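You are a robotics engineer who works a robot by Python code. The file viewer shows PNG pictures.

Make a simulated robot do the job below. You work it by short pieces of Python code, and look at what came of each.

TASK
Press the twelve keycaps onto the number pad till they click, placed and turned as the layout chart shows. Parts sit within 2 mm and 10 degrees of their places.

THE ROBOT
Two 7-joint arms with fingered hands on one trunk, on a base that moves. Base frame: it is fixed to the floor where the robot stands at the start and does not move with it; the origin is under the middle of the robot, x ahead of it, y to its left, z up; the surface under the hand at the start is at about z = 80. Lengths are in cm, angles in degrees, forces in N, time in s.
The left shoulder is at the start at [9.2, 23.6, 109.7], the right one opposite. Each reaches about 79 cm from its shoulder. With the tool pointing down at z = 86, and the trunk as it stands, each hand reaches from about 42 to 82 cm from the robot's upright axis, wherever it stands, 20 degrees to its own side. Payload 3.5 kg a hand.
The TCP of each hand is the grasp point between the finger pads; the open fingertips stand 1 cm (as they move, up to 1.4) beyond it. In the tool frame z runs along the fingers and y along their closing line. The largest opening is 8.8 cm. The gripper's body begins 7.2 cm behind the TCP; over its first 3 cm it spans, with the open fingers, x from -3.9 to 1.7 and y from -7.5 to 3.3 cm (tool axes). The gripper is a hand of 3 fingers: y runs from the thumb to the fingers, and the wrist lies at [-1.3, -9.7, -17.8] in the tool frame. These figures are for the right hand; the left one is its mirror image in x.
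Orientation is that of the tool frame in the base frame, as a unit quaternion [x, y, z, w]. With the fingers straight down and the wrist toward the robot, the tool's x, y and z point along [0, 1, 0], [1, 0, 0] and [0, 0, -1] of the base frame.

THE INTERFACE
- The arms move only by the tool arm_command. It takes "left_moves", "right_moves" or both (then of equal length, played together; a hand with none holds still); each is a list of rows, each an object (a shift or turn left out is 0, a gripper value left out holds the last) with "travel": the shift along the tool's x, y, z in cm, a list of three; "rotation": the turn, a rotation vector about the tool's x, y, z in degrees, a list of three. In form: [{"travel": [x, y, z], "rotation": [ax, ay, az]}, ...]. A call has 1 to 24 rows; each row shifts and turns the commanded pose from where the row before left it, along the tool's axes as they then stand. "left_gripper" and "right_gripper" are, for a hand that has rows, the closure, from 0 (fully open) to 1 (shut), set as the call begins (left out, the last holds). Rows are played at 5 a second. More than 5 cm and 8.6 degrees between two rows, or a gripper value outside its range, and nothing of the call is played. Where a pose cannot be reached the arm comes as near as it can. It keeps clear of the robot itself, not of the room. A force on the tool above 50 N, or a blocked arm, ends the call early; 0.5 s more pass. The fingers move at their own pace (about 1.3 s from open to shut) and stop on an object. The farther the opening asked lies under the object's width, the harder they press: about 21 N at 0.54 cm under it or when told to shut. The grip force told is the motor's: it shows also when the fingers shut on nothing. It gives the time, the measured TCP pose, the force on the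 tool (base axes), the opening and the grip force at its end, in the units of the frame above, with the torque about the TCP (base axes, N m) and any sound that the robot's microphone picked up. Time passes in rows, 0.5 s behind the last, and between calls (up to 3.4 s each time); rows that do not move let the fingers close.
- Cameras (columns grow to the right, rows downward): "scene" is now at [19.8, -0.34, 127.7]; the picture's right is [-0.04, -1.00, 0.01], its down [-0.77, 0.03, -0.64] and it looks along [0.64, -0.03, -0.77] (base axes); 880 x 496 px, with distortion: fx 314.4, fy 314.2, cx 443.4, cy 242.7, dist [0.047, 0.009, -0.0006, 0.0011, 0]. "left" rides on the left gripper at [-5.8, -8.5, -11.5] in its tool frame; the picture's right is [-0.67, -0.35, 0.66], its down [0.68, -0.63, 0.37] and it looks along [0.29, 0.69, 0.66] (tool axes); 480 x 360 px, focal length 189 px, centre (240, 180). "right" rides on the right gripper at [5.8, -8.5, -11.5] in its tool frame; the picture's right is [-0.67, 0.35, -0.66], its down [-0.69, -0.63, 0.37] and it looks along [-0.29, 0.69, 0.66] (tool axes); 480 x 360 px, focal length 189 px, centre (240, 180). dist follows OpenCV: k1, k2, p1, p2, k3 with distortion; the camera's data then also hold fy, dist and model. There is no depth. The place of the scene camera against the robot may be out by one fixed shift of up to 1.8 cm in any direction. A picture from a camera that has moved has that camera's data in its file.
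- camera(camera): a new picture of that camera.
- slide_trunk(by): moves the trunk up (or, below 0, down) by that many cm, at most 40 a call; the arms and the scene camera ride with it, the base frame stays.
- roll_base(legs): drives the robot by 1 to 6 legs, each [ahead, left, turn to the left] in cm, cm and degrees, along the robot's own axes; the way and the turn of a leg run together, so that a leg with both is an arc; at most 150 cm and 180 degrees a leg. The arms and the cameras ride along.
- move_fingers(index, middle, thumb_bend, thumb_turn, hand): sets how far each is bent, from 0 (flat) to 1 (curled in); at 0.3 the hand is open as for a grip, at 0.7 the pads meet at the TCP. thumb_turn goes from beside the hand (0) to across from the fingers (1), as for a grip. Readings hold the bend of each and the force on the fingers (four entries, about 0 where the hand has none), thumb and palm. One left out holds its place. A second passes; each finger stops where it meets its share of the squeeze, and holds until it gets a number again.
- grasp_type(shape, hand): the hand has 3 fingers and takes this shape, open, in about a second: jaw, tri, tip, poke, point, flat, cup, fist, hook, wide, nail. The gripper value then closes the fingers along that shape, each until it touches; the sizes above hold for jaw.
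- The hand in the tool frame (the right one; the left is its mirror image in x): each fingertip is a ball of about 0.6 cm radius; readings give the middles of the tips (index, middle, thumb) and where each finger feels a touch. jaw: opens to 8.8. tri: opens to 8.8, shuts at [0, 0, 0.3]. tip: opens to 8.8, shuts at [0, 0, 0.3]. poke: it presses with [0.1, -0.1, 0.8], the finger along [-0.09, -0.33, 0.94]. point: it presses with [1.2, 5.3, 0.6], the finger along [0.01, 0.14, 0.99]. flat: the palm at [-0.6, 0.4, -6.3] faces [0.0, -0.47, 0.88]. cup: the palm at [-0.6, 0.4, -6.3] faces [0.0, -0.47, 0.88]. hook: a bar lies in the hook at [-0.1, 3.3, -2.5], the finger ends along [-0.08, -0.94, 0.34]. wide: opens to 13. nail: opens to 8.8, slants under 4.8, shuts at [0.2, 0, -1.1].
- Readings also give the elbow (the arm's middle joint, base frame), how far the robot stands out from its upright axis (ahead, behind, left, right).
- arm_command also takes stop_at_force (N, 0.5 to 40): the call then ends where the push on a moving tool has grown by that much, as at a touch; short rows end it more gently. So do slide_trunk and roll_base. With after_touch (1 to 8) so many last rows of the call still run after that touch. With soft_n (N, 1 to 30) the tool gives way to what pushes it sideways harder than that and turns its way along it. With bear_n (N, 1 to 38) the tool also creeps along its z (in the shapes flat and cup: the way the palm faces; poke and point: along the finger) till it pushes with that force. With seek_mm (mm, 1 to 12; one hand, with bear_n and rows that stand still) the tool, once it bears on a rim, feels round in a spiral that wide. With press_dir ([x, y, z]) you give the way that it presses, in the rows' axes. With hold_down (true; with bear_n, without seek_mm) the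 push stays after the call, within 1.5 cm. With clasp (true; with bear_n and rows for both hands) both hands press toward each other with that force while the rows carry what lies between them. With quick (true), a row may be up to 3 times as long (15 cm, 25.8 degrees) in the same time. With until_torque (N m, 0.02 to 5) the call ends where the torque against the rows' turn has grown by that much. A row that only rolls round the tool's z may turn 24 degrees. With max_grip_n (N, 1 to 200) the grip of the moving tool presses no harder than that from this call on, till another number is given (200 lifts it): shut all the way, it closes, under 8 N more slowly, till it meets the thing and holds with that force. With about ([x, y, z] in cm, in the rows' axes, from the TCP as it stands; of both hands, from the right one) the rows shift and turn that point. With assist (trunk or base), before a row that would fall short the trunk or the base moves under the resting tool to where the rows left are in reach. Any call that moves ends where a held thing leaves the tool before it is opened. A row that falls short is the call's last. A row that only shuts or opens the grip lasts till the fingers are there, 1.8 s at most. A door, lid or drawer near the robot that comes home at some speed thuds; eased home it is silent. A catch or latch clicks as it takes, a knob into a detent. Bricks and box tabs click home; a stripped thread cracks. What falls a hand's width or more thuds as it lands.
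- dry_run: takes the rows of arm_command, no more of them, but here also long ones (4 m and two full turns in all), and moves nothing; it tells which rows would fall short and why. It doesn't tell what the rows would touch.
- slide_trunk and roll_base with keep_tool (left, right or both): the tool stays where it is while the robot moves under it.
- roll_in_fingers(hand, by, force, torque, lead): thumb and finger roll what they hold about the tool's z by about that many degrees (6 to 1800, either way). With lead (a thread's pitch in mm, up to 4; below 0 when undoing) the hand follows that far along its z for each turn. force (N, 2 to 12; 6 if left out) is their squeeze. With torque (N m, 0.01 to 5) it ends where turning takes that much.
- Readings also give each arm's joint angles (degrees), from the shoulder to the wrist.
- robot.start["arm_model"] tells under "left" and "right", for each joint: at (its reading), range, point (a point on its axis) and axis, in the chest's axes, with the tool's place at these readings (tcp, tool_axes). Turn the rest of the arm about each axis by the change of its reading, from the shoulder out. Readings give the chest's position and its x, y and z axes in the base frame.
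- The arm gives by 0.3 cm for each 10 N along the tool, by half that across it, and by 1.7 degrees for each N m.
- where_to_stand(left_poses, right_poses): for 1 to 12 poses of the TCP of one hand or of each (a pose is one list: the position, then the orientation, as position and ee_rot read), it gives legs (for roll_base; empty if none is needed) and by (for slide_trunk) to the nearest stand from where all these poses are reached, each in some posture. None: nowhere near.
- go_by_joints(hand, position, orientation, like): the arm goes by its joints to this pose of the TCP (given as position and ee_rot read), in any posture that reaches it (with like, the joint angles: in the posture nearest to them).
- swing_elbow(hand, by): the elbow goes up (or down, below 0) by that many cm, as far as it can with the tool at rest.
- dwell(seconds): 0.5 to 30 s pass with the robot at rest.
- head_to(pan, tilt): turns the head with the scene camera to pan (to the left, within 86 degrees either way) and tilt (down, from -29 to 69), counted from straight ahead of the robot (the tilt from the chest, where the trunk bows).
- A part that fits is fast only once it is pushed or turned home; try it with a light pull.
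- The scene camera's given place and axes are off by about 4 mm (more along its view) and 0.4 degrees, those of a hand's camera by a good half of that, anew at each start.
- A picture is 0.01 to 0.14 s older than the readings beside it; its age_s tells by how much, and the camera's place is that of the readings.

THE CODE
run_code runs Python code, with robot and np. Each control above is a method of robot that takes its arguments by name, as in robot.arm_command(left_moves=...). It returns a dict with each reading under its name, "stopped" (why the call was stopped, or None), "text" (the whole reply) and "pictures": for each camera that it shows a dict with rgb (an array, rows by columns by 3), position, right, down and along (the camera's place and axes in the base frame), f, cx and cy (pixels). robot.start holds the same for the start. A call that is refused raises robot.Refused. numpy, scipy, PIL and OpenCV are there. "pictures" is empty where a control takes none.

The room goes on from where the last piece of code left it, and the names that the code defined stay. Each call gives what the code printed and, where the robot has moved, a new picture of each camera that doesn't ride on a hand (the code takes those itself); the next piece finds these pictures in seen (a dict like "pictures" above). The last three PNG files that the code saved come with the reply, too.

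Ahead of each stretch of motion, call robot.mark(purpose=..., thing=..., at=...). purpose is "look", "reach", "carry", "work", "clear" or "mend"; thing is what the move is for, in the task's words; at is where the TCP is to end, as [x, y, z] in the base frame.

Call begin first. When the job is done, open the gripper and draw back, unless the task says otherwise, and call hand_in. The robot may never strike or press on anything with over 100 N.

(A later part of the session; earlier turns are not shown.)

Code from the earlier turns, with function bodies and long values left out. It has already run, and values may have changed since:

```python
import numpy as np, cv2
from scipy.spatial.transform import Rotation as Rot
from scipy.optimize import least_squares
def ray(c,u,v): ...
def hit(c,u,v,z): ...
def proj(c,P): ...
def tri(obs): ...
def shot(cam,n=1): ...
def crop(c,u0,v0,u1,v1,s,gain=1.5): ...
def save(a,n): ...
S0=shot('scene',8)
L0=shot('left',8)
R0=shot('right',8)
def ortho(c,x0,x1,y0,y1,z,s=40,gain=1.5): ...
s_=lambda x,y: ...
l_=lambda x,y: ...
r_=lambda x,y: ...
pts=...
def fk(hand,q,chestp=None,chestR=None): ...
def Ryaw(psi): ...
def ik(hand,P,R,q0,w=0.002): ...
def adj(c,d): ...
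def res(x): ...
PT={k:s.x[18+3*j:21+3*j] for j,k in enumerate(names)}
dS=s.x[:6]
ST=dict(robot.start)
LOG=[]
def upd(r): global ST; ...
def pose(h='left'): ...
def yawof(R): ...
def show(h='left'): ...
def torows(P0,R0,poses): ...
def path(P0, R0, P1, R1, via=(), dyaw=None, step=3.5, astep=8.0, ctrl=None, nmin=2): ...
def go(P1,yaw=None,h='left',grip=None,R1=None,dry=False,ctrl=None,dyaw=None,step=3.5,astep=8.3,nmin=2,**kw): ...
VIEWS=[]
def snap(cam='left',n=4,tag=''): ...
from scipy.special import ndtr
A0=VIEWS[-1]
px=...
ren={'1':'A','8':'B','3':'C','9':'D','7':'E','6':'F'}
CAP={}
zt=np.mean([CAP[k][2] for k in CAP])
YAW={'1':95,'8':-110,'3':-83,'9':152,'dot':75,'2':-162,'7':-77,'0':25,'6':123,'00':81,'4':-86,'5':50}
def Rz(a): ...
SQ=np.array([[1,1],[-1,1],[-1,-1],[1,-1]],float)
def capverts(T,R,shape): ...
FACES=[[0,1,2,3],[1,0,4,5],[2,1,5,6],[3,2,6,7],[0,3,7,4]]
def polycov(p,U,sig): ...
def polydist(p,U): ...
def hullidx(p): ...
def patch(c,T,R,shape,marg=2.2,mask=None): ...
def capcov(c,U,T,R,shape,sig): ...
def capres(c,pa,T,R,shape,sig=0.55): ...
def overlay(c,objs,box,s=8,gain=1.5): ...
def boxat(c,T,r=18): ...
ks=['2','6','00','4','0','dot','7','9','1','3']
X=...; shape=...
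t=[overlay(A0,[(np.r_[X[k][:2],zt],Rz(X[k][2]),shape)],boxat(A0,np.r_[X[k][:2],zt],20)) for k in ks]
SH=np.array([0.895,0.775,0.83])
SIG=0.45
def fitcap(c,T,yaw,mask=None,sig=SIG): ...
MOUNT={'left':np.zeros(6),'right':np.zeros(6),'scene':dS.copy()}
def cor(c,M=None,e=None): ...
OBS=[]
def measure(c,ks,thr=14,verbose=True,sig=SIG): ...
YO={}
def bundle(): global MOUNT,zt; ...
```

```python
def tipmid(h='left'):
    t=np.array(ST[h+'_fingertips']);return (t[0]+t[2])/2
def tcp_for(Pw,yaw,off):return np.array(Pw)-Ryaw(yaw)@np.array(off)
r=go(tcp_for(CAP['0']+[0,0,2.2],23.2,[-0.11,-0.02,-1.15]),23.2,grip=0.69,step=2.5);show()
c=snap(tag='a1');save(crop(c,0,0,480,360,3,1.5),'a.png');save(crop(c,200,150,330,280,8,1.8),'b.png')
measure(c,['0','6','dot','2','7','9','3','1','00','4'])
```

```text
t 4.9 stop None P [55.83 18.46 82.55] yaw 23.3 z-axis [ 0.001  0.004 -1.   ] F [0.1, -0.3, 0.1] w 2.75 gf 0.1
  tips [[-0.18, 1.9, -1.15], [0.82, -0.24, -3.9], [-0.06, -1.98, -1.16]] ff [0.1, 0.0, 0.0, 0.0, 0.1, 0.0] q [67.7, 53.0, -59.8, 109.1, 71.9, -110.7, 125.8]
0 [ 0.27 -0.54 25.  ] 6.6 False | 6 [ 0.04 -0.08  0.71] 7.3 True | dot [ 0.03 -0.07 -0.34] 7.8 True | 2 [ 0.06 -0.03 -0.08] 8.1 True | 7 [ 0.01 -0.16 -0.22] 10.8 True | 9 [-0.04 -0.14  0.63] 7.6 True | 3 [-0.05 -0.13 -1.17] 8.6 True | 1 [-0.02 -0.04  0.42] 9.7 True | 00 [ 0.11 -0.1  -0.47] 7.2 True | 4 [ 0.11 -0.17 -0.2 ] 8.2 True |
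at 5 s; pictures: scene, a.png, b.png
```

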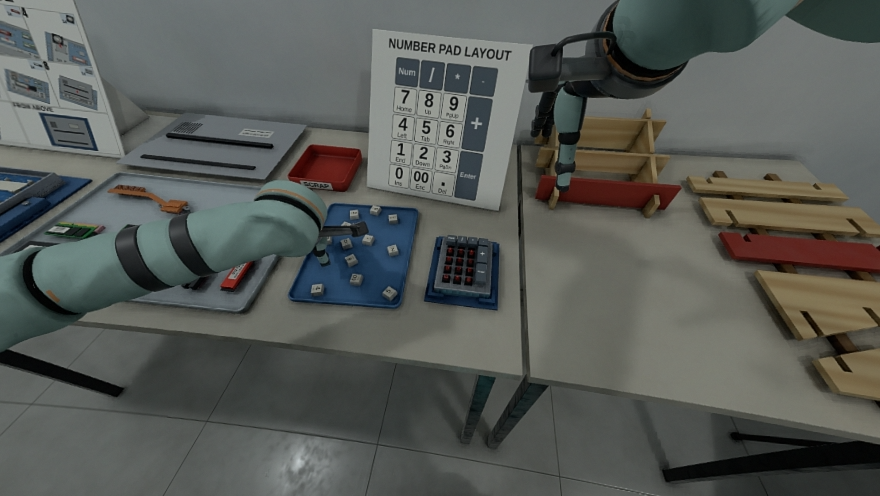

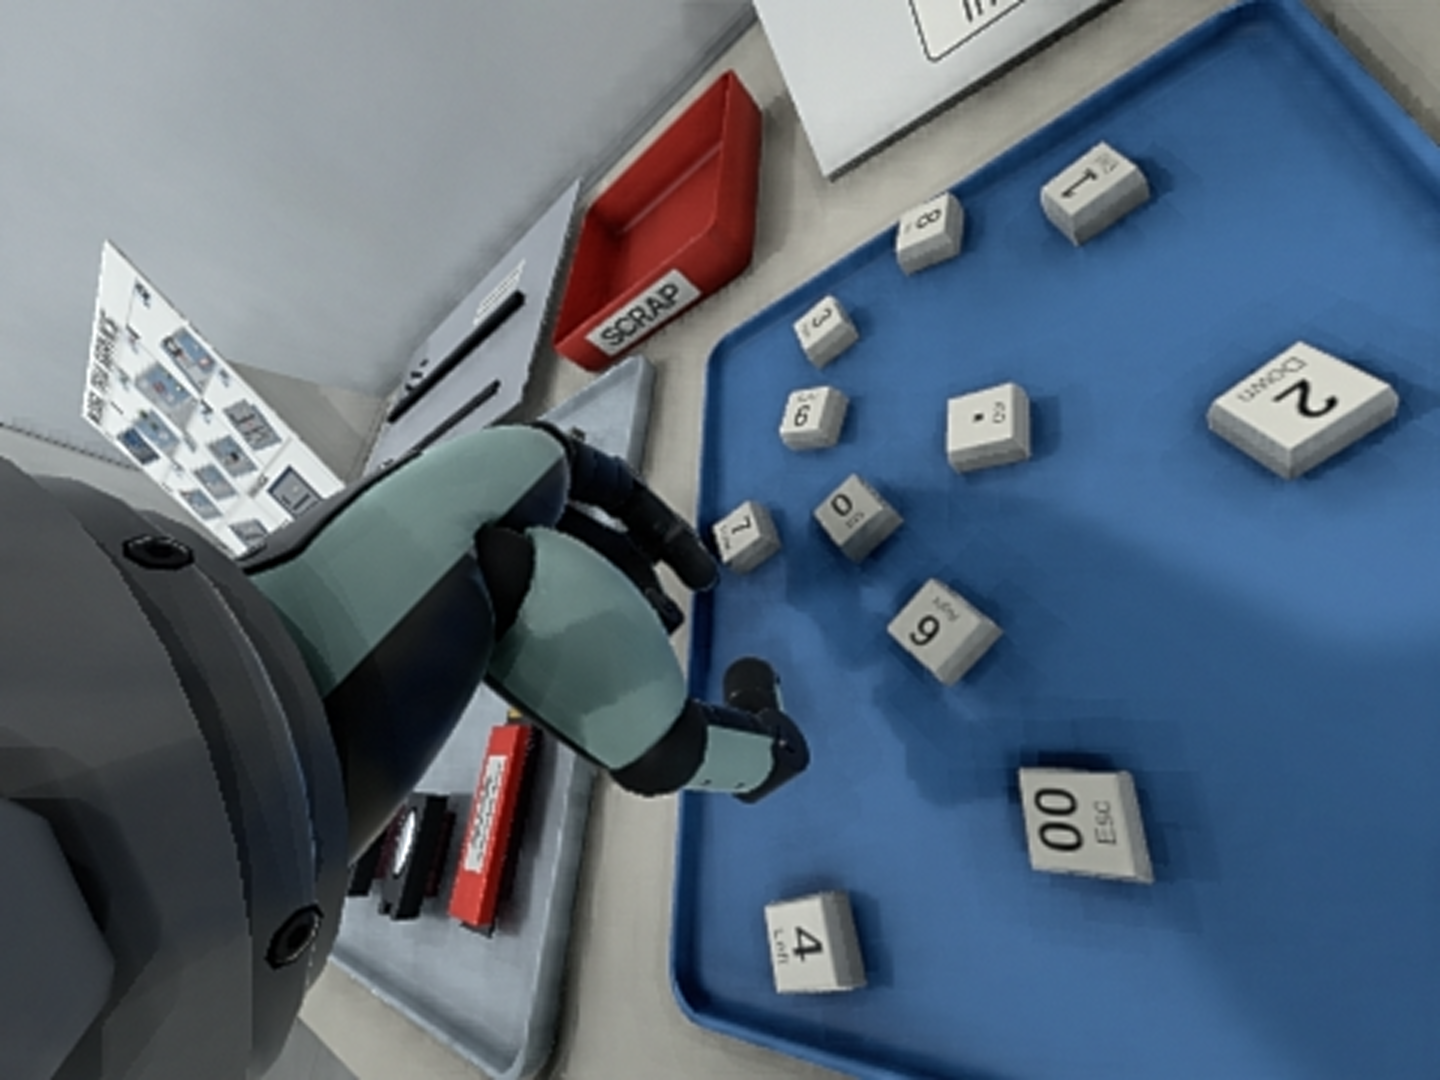

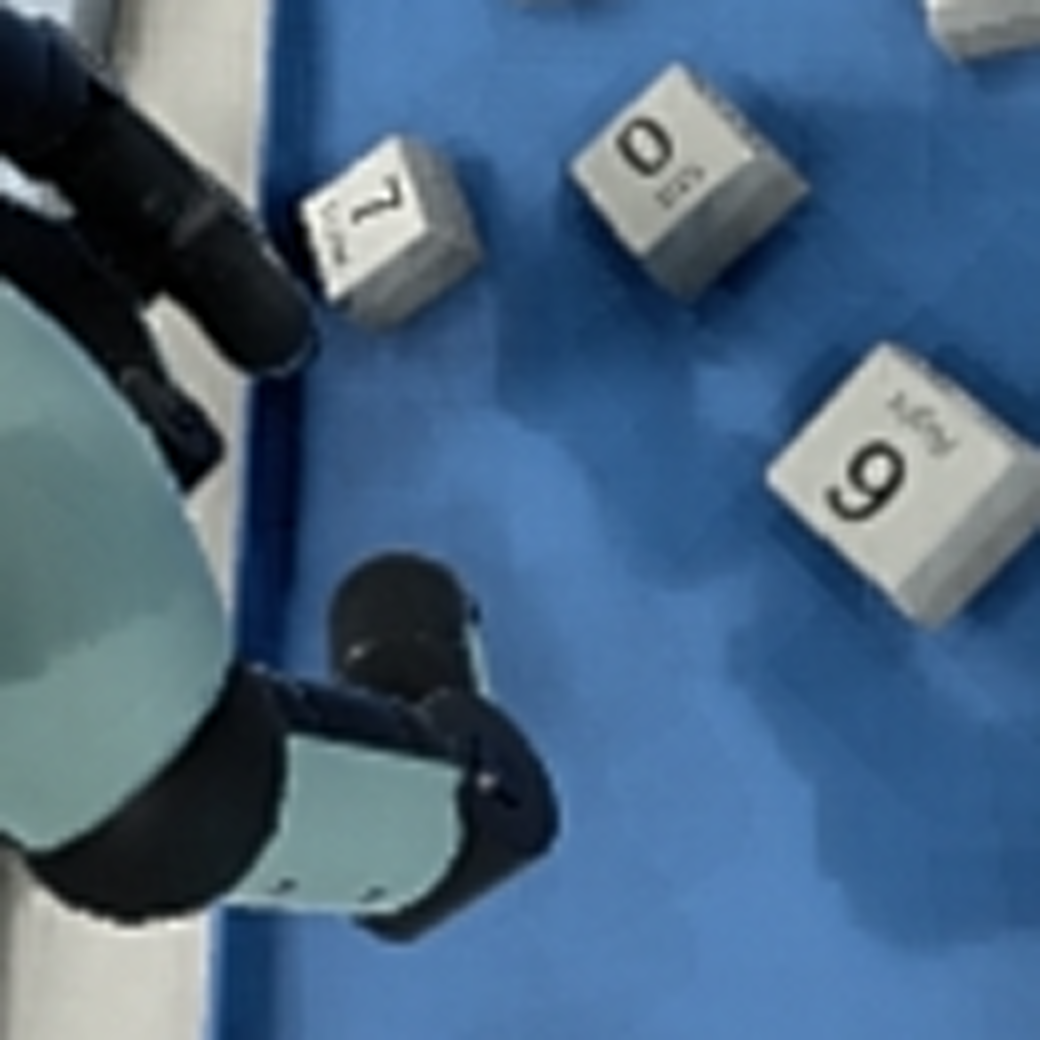

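```python
print(LOG[-1]['text'])
A1=VIEWS[-1];S1=snap('scene');R1=snap('right')
print(hit(cor(A1),850/3,510/3,zt), proj(cor(A1),CAP['0']), proj(cor(S1),CAP['0']))
save(np.hstack([crop(S0,290,200,420,310,7),crop(S1,290,200,420,310,7)]),'a.png')
save(np.hstack([crop(R0,0,0,200,200,4,1.8),crop(R1,0,0,200,200,4,1.8)]),'b.png')
c2=shot('left',1);save(crop(c2,180,120,340,280,6,1.8),'c.png')
```

```text
t: 4.9
left_position: [55.83, 18.46, 82.55]
left_ee_rot: [0.55, 0.835, 0.002, -0.001]
left_ft_force: [0.1, -0.3, 0.1]
left_torque: [0.01, -0.03, 0.01]
left_grip_width: 2.75
left_grip_force: 0.1
left_shape: nail
left_bend: [0.7, 0.93, 0.5, 1.0]
left_finger forces: [0.1, 0.0, 0.0, 0.0, 0.1, 0.0]
left_fingertips: [[-0.18, 1.9, -1.15], [0.82, -0.24, -3.9], [-0.06, -1.98, -1.16]]
left_joint angles: [67.7, 53.0, -59.8, 109.1, 71.9, -110.7, 125.8]
left_elbow: [32.43, 41.06, 100.91]
right_position: [49.3, -14.56, 106.5]
right_ee_rot: [0.707, 0.707, 0.0, 0.0]
right_ft_force: [0.2, -0.1, -0.1]
right_torque: [0.01, 0.0, 0.01]
right_grip_width: 8.76
right_grip_force: 0.1
right_shape: jaw
right_bend: [0.3, 0.3, 0.3, 0.97]
right_finger forces: [0.1, 0.0, 0.0, 0.1, 0.0, 0.0]
right_fingertips: [[0.43, 4.88, 0.16], [-0.93, 4.94, 0.34], [-0.01, -4.99, 0.08]]
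right_joint angles: [111.7, 71.9, -70.3, 121.9, -132.7, 102.4, -135.2]
right_elbow: [29.86, -42.52, 121.67]
left joints allow a turn about the tool's z of: [200.0, -30.0]
trunk travel left (down, up): [-17.5, 28.0]
robot x, y, heading: [-0.16, 0.38, -0.2]
stands out: [61.1, 23.0, 47.5, 49.1]
chest position: [3.51, -0.03, 109.44]
chest axes: [[0.9778, 0.0, -0.2093], [0.0, 1.0, 0.0], [0.2093, 0.0, 0.9778]]
head pan, tilt: [-2.4, 38.4]
[58.89807799 15.00786795 81.73558266] [[254.26463113 214.97290911]] [[325.40379466 254.91920506]]
at 5 s; pictures: a.png, b.png, c.png
```

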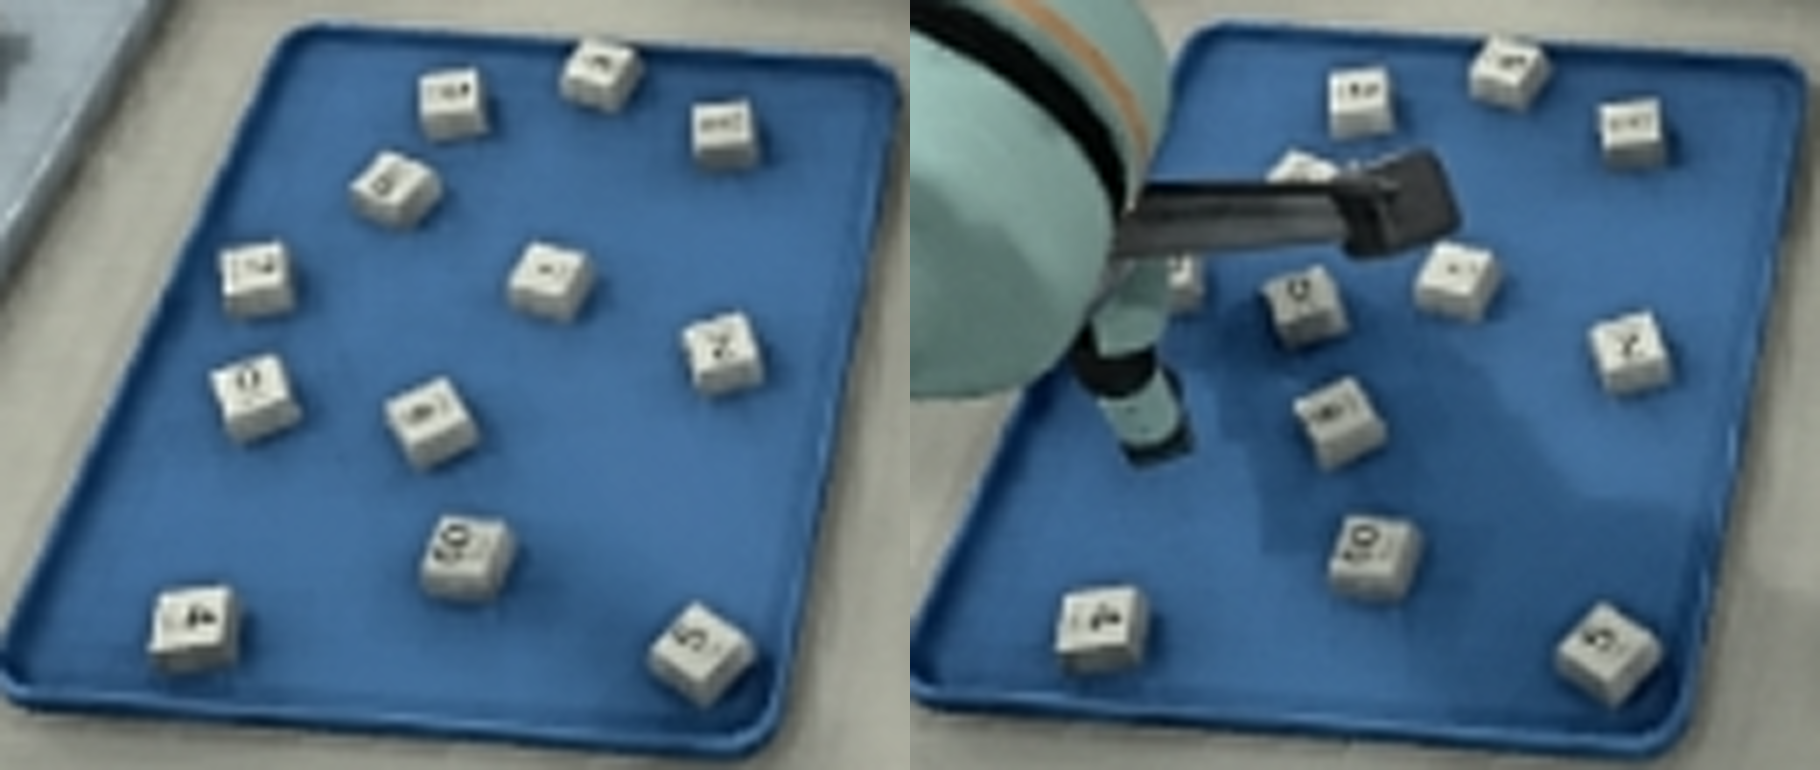

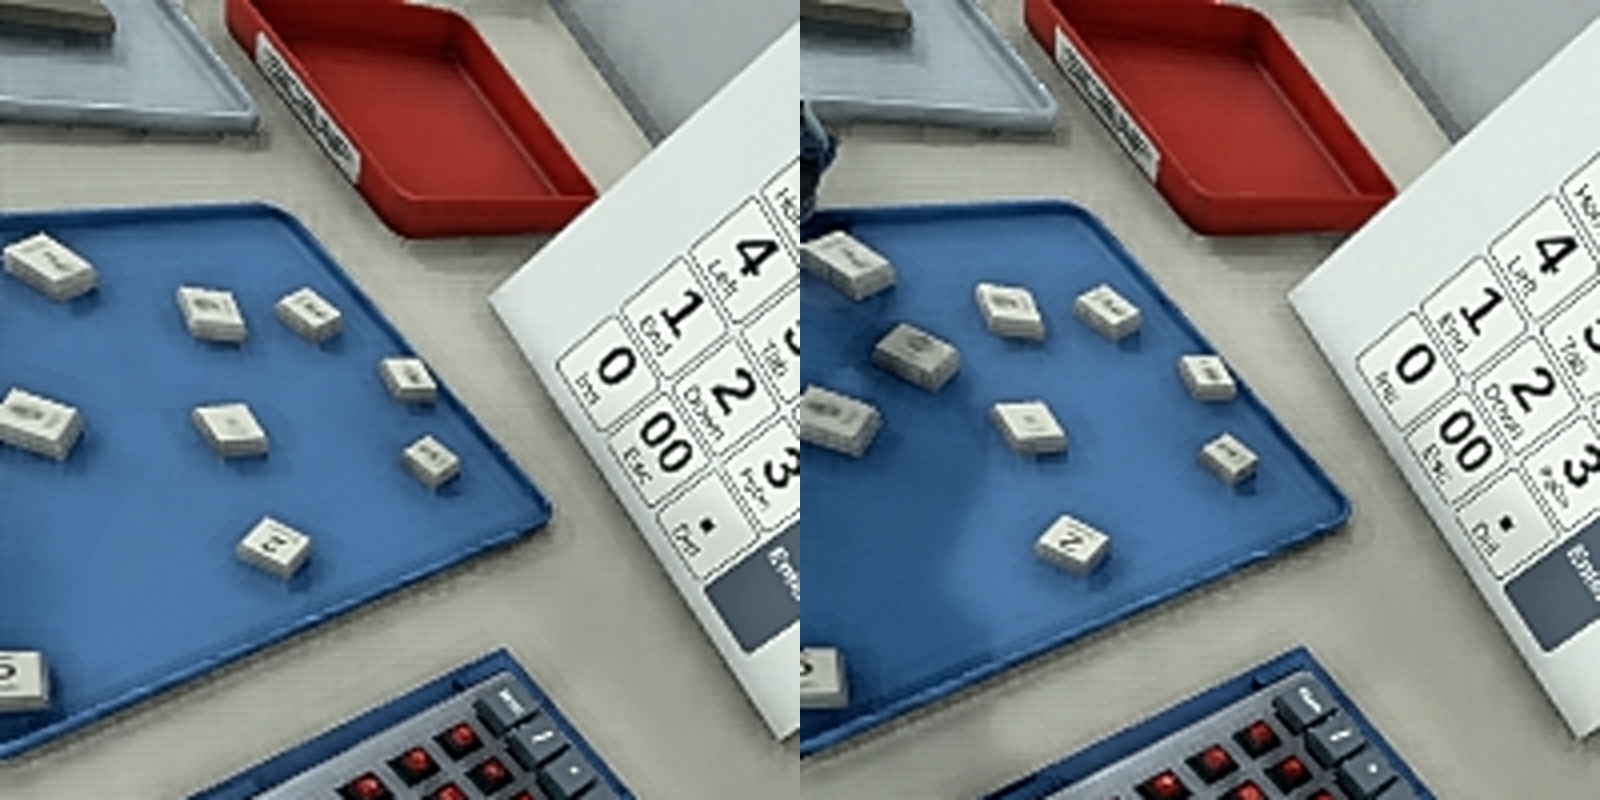

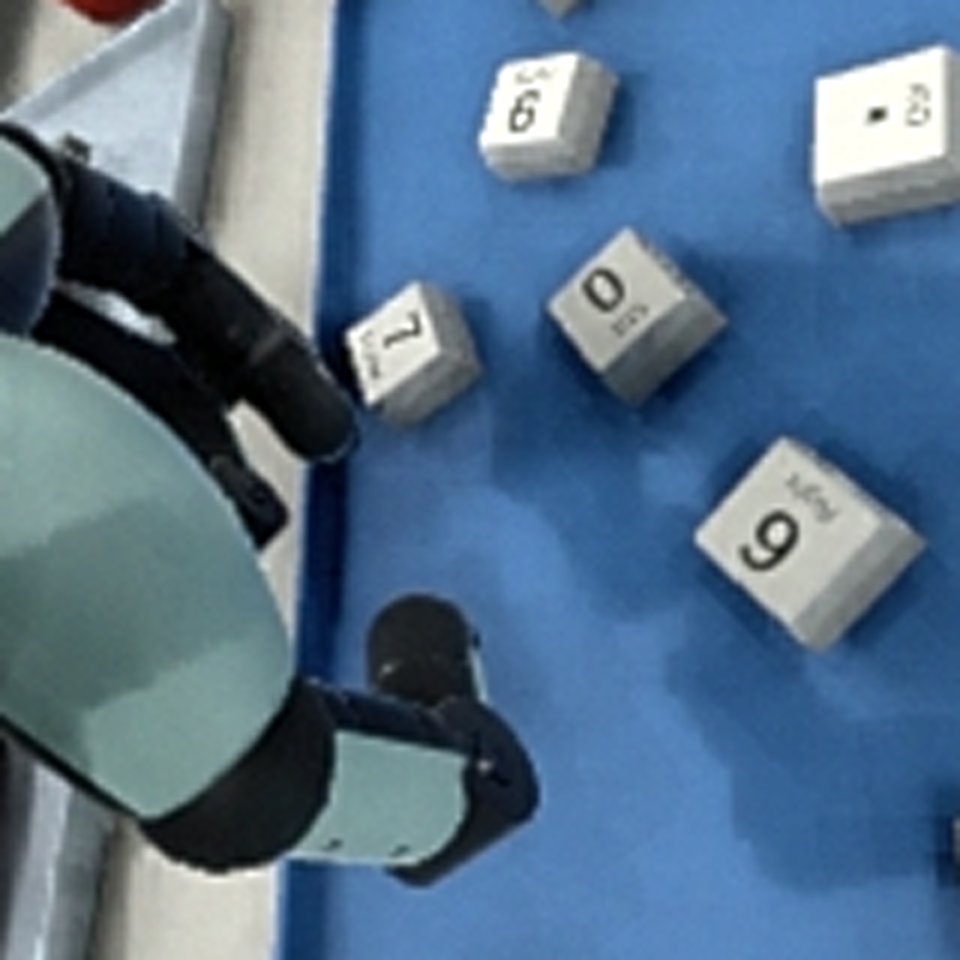

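```python
OBS[:]=[o for o in OBS if o[1]!='0'];YO['0']=[]
CAP['0']=hit(cor(A1),850/3,510/3,zt);YAW['0']=20
for c in (A1,R1,S1):
    r=fitcap(cor(c),CAP['0'],YAW['0']);print(r)
    if c is A1:CAP['0'][:2]=r[0][:2];YAW['0']=r[0][2]
measure(A1,['0']);measure(R1,['0','dot','2','1','9','3']);measure(S1,['0','6','dot','2','00','4','5','1','3'],sig=.6)
bundle()
for k in CAP:print(k,CAP[k].round(2),round(YAW[k],1))
def tipsoverlay(c,box,s=8,gain=2.2,cc=None):
    cc=cc or cor(c);u0,v0,u1,v1=box;im=crop(cc,u0,v0,u1,v1,s,gain).copy()
    for t in c['tips']:
        Pw=c['P']+c['R']@np.array(t);p=(proj(cc,Pw)[0]-[u0,v0])*s;rad=0.6*cc['f']/((Pw-cc['position'])@cc['along'])*s
        cv2.circle(im,tuple(np.round(p*16).astype(int)),int(rad*16),(255,255,0),1,cv2.LINE_AA,4)
    return im
save(np.hstack([tipsoverlay(A1,(200,165,290,275),10),tipsoverlay(A0,(200,165,290,275),10)]),'a.png')
print(A1['R'].T@(A1['position']-A1['P']),A1['R'].T@A1['right'],A1['R'].T@A1['down'],A1['R'].T@A1['along'])
print(A0['R'].T@(A0['position']-A0['P']),A0['R'].T@A0['right'],A0['R'].T@A0['down'],A0['R'].T@A0['along'])
print(L0['R'].T@(L0['position']-L0['P']),L0['R'].T@L0['right'],L0['R'].T@L0['down'],L0['R'].T@L0['along'])
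```

```text
(array([58.9685401 , 15.11642375, 21.01494477]), np.float64(8.507061445273044))
(array([58.922103  , 15.12630829, 21.08006655]), np.float64(8.895656863972672))
(array([58.91226706, 15.28261584, 19.78596762]), np.float64(8.616747086892069))
0 [0. 0. 0.] 8.5 True | 
0 [-0.05  0.01  0.07] 8.9 True | dot [-0.04 -0.04 -0.81] 8.3 True | 2 [-0.05 -0.07  0.57] 9.7 True | 1 [-0.   -0.05 -0.08] 9.0 True | 9 [-0.05 -0.02  0.86] 8.4 True | 3 [-0.01 -0.02  0.97] 7.9 True | 
0 [-0.06  0.19 -0.21] 8.5 True | 6 [-0.03  0.01 -3.42] 8.0 True | dot [ 0.01  0.01 -1.38] 9.9 True | 2 [ 0.   -0.01 -2.68] 8.1 True | 00 [-0.01 -0.01  0.03] 7.0 True | 4 [-0.04  0.04 -0.21] 7.4 True | 5 [-0.02 -0.    0.48] 8.1 True | 1 [-0.01 -0.07  1.34] 9.4 True | 3 [-0.   -0.05 -1.85] 9.7 True | 
mount {'left': array([-0.02, -0.17, -0.1 ,  0.16,  0.26,  0.06]), 'right': array([-0.06,  0.  ,  0.09,  0.14, -0.1 ,  0.01]), 'scene': array([ 0.17, -0.97, -0.33,  0.14, -0.32,  0.07])} zt 81.54 +- 0.15 rms 0.56 sd [0.11 0.11 0.13 0.1  0.11 0.1 ]
view errs [[ 0.06 -0.04 -0.   -0.06 -0.08 -0.02]
 [-0.02  0.02 -0.02  0.08  0.08  0.02]
 [-0.   -0.01 -0.01 -0.03  0.02  0.01]
 [-0.01 -0.    0.    0.01 -0.   -0.  ]
 [-0.03  0.02  0.03  0.04  0.01 -0.01]
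 [ 0.    0.01  0.    0.02  0.   -0.01]
 [ 0.01 -0.   -0.   -0.   -0.01  0.01]]
1 [65.24  6.84 81.54] 96.7
8 [67.95 10.68 81.54] -110.6
3 [66.82 14.89 81.54] -82.5
9 [63.4  16.   81.54] 152.9
dot [59.83 11.27 81.54] 72.7
2 [57.08  6.39 81.54] -162.8
7 [60.16 19.21 81.54] -78.1
0 [59.05 15.25 81.54] 21.0
6 [55.07 13.78 81.54] 121.6
00 [50.83 12.28 81.54] 79.7
4 [49.03 18.47 81.54] -85.3
5 [47.88  6.3  81.54] 53.0
[ -5.84686555  -8.50335371 -11.45180069] [-0.6712697  -0.34719668  0.6548301 ] [ 0.68457001 -0.62933544  0.36814359] [0.28421289 0.69536405 0.66006484]
[ -5.7793417   -8.73731038 -11.35899717] [-0.66783843 -0.34727128  0.65831212] [ 0.6863364  -0.62961081  0.36409777] [0.28803449 0.69497916 0.6588554 ]
[ -6.0224795   -8.42       -11.47300922] [-0.66874584 -0.3492      0.65639441] [ 0.68603177 -0.6301      0.36376078] [0.28647071 0.6936     0.66089226]
at 5 s; pictures: a.png
```

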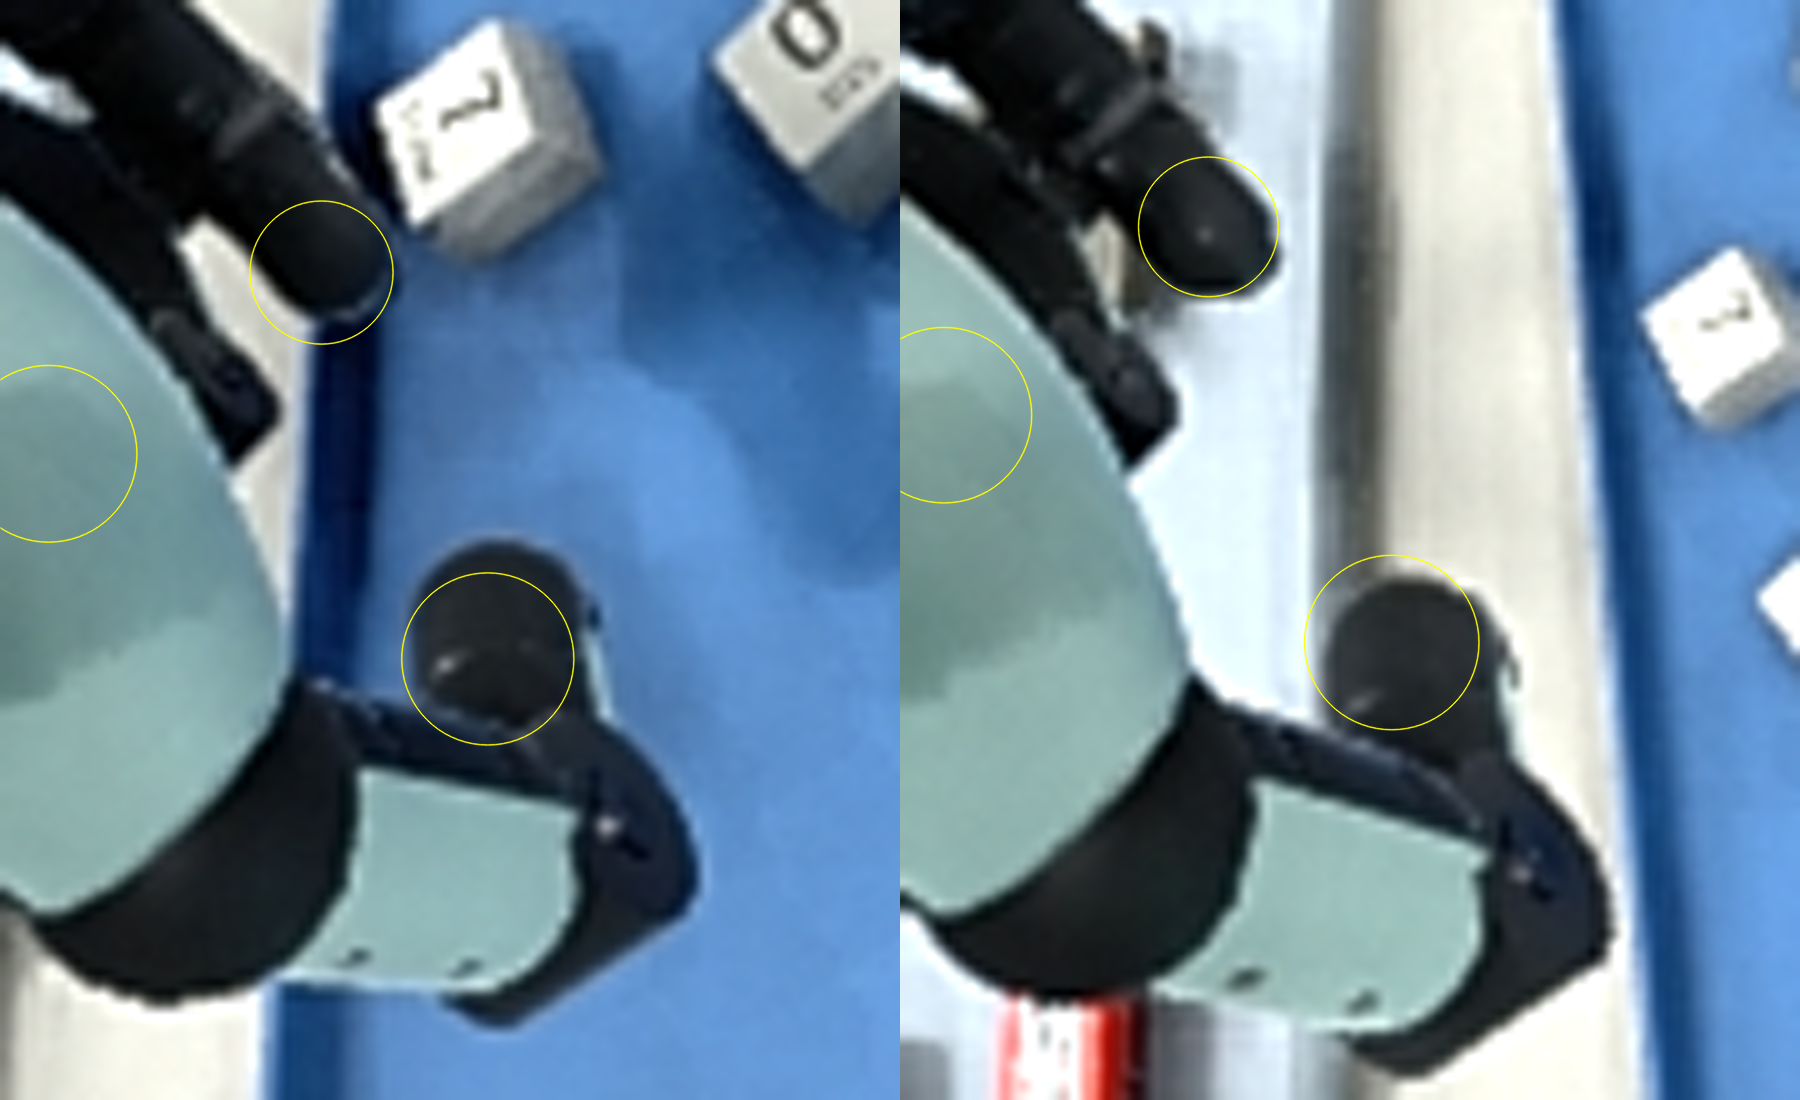

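```python
r=robot.camera(camera='left');print({k:v for k,v in r.items() if k!='pictures'})
c=r['pictures']['left'];print({k:v for k,v in c.items() if k!='rgb'})
print({k:v for k,v in A1.items() if k!='rgb'})
print({k:v for k,v in A0.items() if k!='rgb'})
for R_ in (R0,R1):print(R_['R'].T@(R_['position']-R_['P']),R_['R'].T@R_['right'],R_['R'].T@R_['along'],R_['position'],R_['P'])
print(list(LOG[-1].keys()))
print(S0['position'],S1['position'],S0['along'],S1['along'])
for l in LOG:
    print(fk('left',l['left_joint angles'],np.array(l['chest position']),np.array(l['chest axes']).T)[0],l['left_position'])
```

```text
{'stopped': None, 'text': 'taken', 'taken': ''}
{'position': array([50.32,  9.68, 93.96]), 'right': array([-0.0536, -0.7509, -0.6582]), 'down': array([-0.8483,  0.3821, -0.3669]), 'along': array([ 0.527 ,  0.5386, -0.6574]), 'f': 189.0, 'cx': 240.0, 'cy': 180.0, 'age_s': 0.121}
{'position': array([50.32,  9.68, 93.96]), 'right': array([-0.0536, -0.7509, -0.6582]), 'down': array([-0.8483,  0.3821, -0.3669]), 'along': array([ 0.527 ,  0.5386, -0.6574]), 'f': 189.0, 'cx': 240.0, 'cy': 180.0, 'age_s': 0.121, 'cam': 'left', 'tag': 'a1', 'P': array([55.83, 18.46, 82.55]), 'R': array([[-3.94834605e-01,  9.18752063e-01,  5.30143139e-04],
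       [ 9.18744061e-01,  3.94828604e-01,  4.44119912e-03],
       [ 3.87104518e-03,  2.24060496e-03, -9.99989997e-01]]), 'tips': [[-0.18, 1.9, -1.15], [0.82, -0.24, -3.9], [-0.06, -1.98, -1.16]], 'w': 2.75}
{'position': array([ 48.87,   9.5 , 102.6 ]), 'right': array([-0.0995, -0.7449, -0.6597]), 'down': array([-0.8279,  0.4298, -0.3604]), 'along': array([ 0.552 ,  0.5103, -0.6595]), 'f': 189.0, 'cx': 240.0, 'cy': 180.0, 'age_s': 0.097, 'cam': 'left', 'tag': 'a0', 'P': array([55.06, 17.95, 91.24]), 'R': array([[-0.34273852,  0.93942512, -0.00327897],
       [ 0.93942512,  0.34274653,  0.00229408],
       [ 0.00327897, -0.00229408, -0.99999199]]), 'tips': [[-0.11, 2.2, -1.05], [0.82, -0.24, -3.9], [-0.11, -2.25, -1.26]], 'w': 3.37}
[  6.01  -8.63 -11.46] [-0.6701  0.3487 -0.6553] [-0.2861  0.6934  0.6614] [ 40.74  -8.47 118.12] [ 49.37 -14.48 106.66]
[  5.84  -8.59 -11.61] [-0.6694  0.3505 -0.655 ] [-0.2839  0.6941  0.6616] [ 40.71  -8.72 118.11] [ 49.3  -14.56 106.5 ]
['stopped', 'text', 't', 'left_position', 'left_ee_rot', 'left_ft_force', 'left_torque', 'left_grip_width', 'left_grip_force', 'left_shape', 'left_bend', 'left_finger forces', 'left_fingertips', 'left_joint angles', 'left_elbow', 'right_position', 'right_ee_rot', 'right_ft_force', 'right_torque', 'right_grip_width', 'right_grip_force', 'right_shape', 'right_bend', 'right_finger forces', 'right_fingertips', 'right_joint angles', 'right_elbow', "left joints allow a turn about the tool's z of", 'trunk travel left (down, up)', 'robot x, y, heading', 'stands out', 'chest position', 'chest axes', 'head pan, tilt']
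[ 19.8   -0.34 127.7 ] [ 19.89  -0.42 127.64] [ 0.6367 -0.033  -0.7704] [ 0.6359 -0.0325 -0.7711]
[ 46.33073218  30.85743886 109.10109677] [46.78, 30.92, 108.82]
[54.53082067 17.90001389 91.58399756] [55.06, 17.95, 91.24]
[55.50122108 18.45638876 82.86687189] [55.83, 18.46, 82.55]
at 5 s; pictures: none, as the robot has not moved
```

```python
Bs=[np.array([v['R'].T@v['right'],v['R'].T@v['down'],v['R'].T@v['along']]).T for v in (L0,A0,A1)]
U_,_,Vt=np.linalg.svd(np.mean(Bs,0));BN=U_@Vt;print(BN.T)
CN=np.array([-5.8,-8.5,-11.5])
def toolcam(c,m=None):
    d=dict(rgb=c['rgb'],f=189.,cx=240.,cy=180.,position=CN.copy(),right=BN[:,0],down=BN[:,1],along=BN[:,2])
    return adj(d,MOUNT['left'] if m is None else m)
def tipsoverlay(c,box,s=8,gain=2.2,m=None):
    cc=toolcam(c,m);u0,v0,u1,v1=box;im=crop(cc,u0,v0,u1,v1,s,gain).copy()
    for t in c['tips']:
        Pw=np.array(t);p=(proj(cc,Pw)[0]-[u0,v0])*s;rad=0.6*cc['f']/((Pw-cc['position'])@cc['along'])*s
        cv2.circle(im,tuple(np.round(p*16).astype(int)),int(rad*16),(255,255,0),1,cv2.LINE_AA,4)
    return im
L0['tips']=robot.start['left_fingertips']
save(np.hstack([tipsoverlay(v,(210,170,275,245),12,m=np.zeros(6)) for v in (A1,A0)]),'a.png')
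save(tipsoverlay(L0,(200,150,310,300),8,m=np.zeros(6)),'b.png')
```

```text
[[-0.66929991 -0.34789627  0.65651033]
 [ 0.68563077 -0.62963724  0.3653319 ]
 [ 0.28626575  0.69464028  0.65994454]]
at 5 s; pictures: a.png, b.png
```

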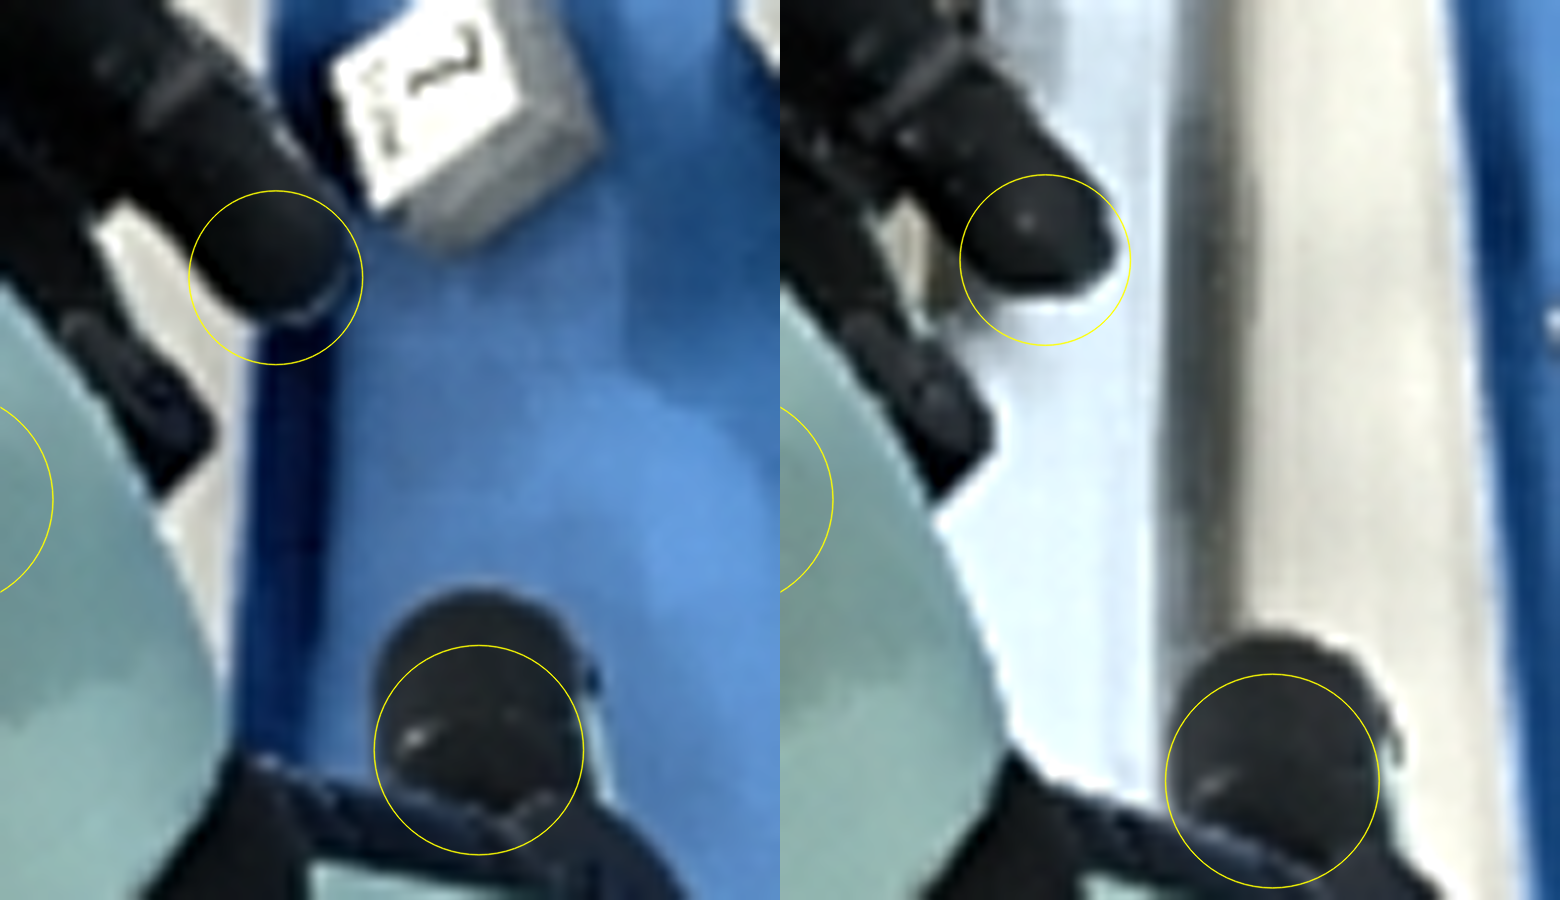

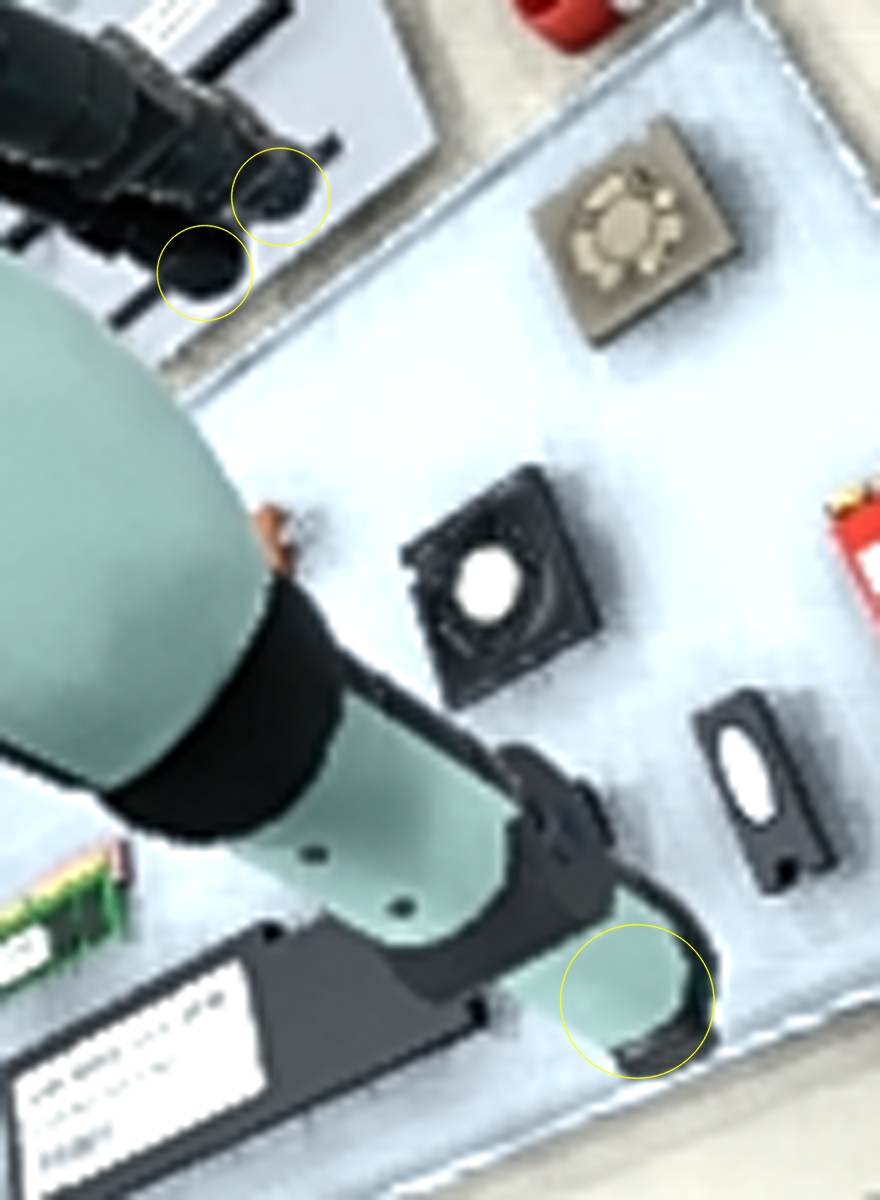

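```python
# nominal camera pose = mean of camera reading and TCP reading
def nominal(c):
    if c['cam']=='scene' or c.get('nom'):return c
    B=np.array([c['right'],c['down'],c['along']]).T
    if c['cam']=='left':bn,cn=BN,CN
    else:
        bn=np.diag([-1,1,1.])@BN@np.diag([-1,1,1.]);cn=CN*[-1,1,1]
    U_,_,Vt=np.linalg.svd(B@bn.T+c['R']);R=U_@Vt
    P=0.5*(c['P']+c['position']-R@cn)
    c['P'],c['R']=P,R;c['position']=P+R@cn;c['right'],c['down'],c['along']=(R@bn).T;c['nom']=True
    return c
for v in (L0,R0,A0,A1,R1):nominal(v)
def snap(cam='left',n=4,tag=''):
    c=shot(cam,n);c['cam']=cam;c['tag']=tag
    if cam!='scene':
        c['P'],c['R']=pose(cam);c['tips']=ST[cam+'_fingertips'];c['w']=ST[cam+'_grip_width'];nominal(c)
    VIEWS.append(c);return c
TIPOBS=[(A1['tips'][0],(232.7,190.6)),(A1['tips'][2],(249.8,227.5)),(A0['tips'][0],(231.7,189.0)),(A0['tips'][2],(251.0,231.2)),(L0['tips'][0],(234.6,172.9)),(L0['tips'][1],(225.4,182.5))]
def bundle():
    global MOUNT,zt
    vs=[];[vs.append(o[0]) for o in OBS if not any(o[0] is v for v in vs)]
    ks=[k for k in CAP if any(o[1]==k for o in OBS)]
    by=[[o for o in OBS if o[0] is v] for v in vs]
    TP=np.array([t[0] for t in TIPOBS]);TU=np.array([t[1] for t in TIPOBS])
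    def f(x):
        M={'left':x[:6],'right':x[6:12],'scene':x[12:18]};z=x[18];xy=x[19:19+2*len(ks)].reshape(-1,2);E=x[19+2*len(ks):].reshape(-1,6);r=[]
        for v,os,e in zip(vs,by,E):
            cc=cor(v,M,e);Pw=np.array([np.r_[xy[ks.index(o[1])],z] for o in os])
            r.append(((proj(cc,Pw)-np.array([o[2] for o in os]))/0.15).ravel())
        r+= [x[:12]/np.tile([.17,.17,.17,.17,.17,.17],2),x[12:18]/[1,1,1,.3,.3,.3],(E/[.06,.06,.06,.1,.1,.1]).ravel()]
        r.append(((proj(toolcam(A1,x[:6]),TP)-TU)/1.2).ravel())
        return np.concatenate(r)
    s=least_squares(f,np.r_[MOUNT['left'],MOUNT['right'],MOUNT['scene'],zt,np.concatenate([CAP[k][:2] for k in ks]),np.zeros(6*len(vs))],loss='soft_l1',f_scale=2)
    x=s.x;MOUNT={'left':x[:6],'right':x[6:12],'scene':x[12:18]};zt=x[18]
    for i,k in enumerate(ks):
        CAP[k]=np.r_[x[19+2*i:21+2*i],zt];a=np.array(YO[k]);YAW[k]=np.average(a[:,0],weights=a[:,1])
    sd=np.sqrt(np.diag(np.linalg.inv(s.jac.T@s.jac)))
    for v,e in zip(vs,x[19+2*len(ks):].reshape(-1,6)):v['e']=e
    print('mount',{k:v.round(2) for k,v in MOUNT.items()},'zt %.2f +- %.2f'%(zt,sd[18]),'rms',np.std(s.fun).round(2),'sd',sd[:6].round(2))
    print('view errs',x[19+2*len(ks):].reshape(-1,6)[-5:].round(2))
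bundle();print(CAP['0'],YAW['0'])
robot.mark(purpose='reach',thing='keycap 0',at=[float(v) for v in CAP['0']+[0,0,0.3]])
P0=pose()[0]
r=go(CAP['0']+[0,0,4.5],YAW['0'],step=2.0,ctrl=[P0+[0,0,3]]);show()
r=upd(robot.grasp_type(shape='tip',hand='left'));show()
r=go(CAP['0']+[0,0,2.3],YAW['0'],grip=0.69,step=0.6);show()
c=snap(tag='a2');save(crop(c,0,0,480,360,3,1.5),'a.png');save(tipsoverlay(c,(200,160,310,270),9),'b.png')
```

```text
mount {'left': array([ 0.05, -0.24, -0.04,  0.14,  0.2 ,  0.06]), 'right': array([ 0.  , -0.05,  0.03,  0.25, -0.05, -0.02]), 'scene': array([ 0.05, -0.96, -0.32,  0.17, -0.34,  0.07])} zt 81.48 +- 0.12 rms 0.57 sd [0.06 0.08 0.09 0.1  0.11 0.12]
view errs [[-0.01 -0.01 -0.02 -0.03  0.05  0.03]
 [-0.02 -0.    0.02  0.02 -0.01 -0.01]
 [ 0.03  0.01  0.04  0.04 -0.01 -0.02]
 [ 0.01  0.01  0.01  0.02  0.02 -0.03]
 [ 0.02 -0.   -0.02 -0.   -0.02  0.02]]
[59.03622033 15.32269769 81.48455433] 21.009780725321857
t 6.2 stop None P [59.1  15.41 86.19] yaw 20.9 z-axis [ 0.003 -0.002 -1.   ] F [0.1, -1.3, -0.8] w 2.75 gf 0.0
  tips [[-0.18, 1.9, -1.15], [0.82, -0.24, -3.9], [-0.04, -2.06, -1.08]] ff [0.0, 0.0, 0.0, 0.0, 0.0, 0.0] q [74.2, 47.9, -58.4, 101.5, 75.8, -111.6, 121.0]
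t 7.1 stop None P [59.07 15.44 86.17] yaw 20.9 z-axis [ 0.003 -0.002 -1.   ] F [-0.4, 0.1, 0.5] w 8.16 gf 0.0
  tips [[-0.05, 4.75, 0.26], [0.82, -0.24, -3.9], [-0.16, -4.88, 0.2]] ff [0.1, 0.1, 0.0, 0.0, 0.1, 0.0] q [74.1, 47.9, -58.4, 101.5, 75.7, -111.5, 120.9]
t 8.6 stop None P [59.05 15.36 83.89] yaw 20.9 z-axis [ 0.004 -0.005 -1.   ] F [0.3, -0.4, 0.7] w 3.02 gf 0.1
  tips [[-0.05, 2.03, 0.4], [0.84, -0.44, -3.99], [-0.06, -2.13, 0.15]] ff [0.0, 0.0, 0.0, 0.0, 0.1, 0.1] q [71.9, 46.8, -59.4, 100.6, 71.9, -109.0, 120.4]
at 9 s; pictures: scene, a.png, b.png
```

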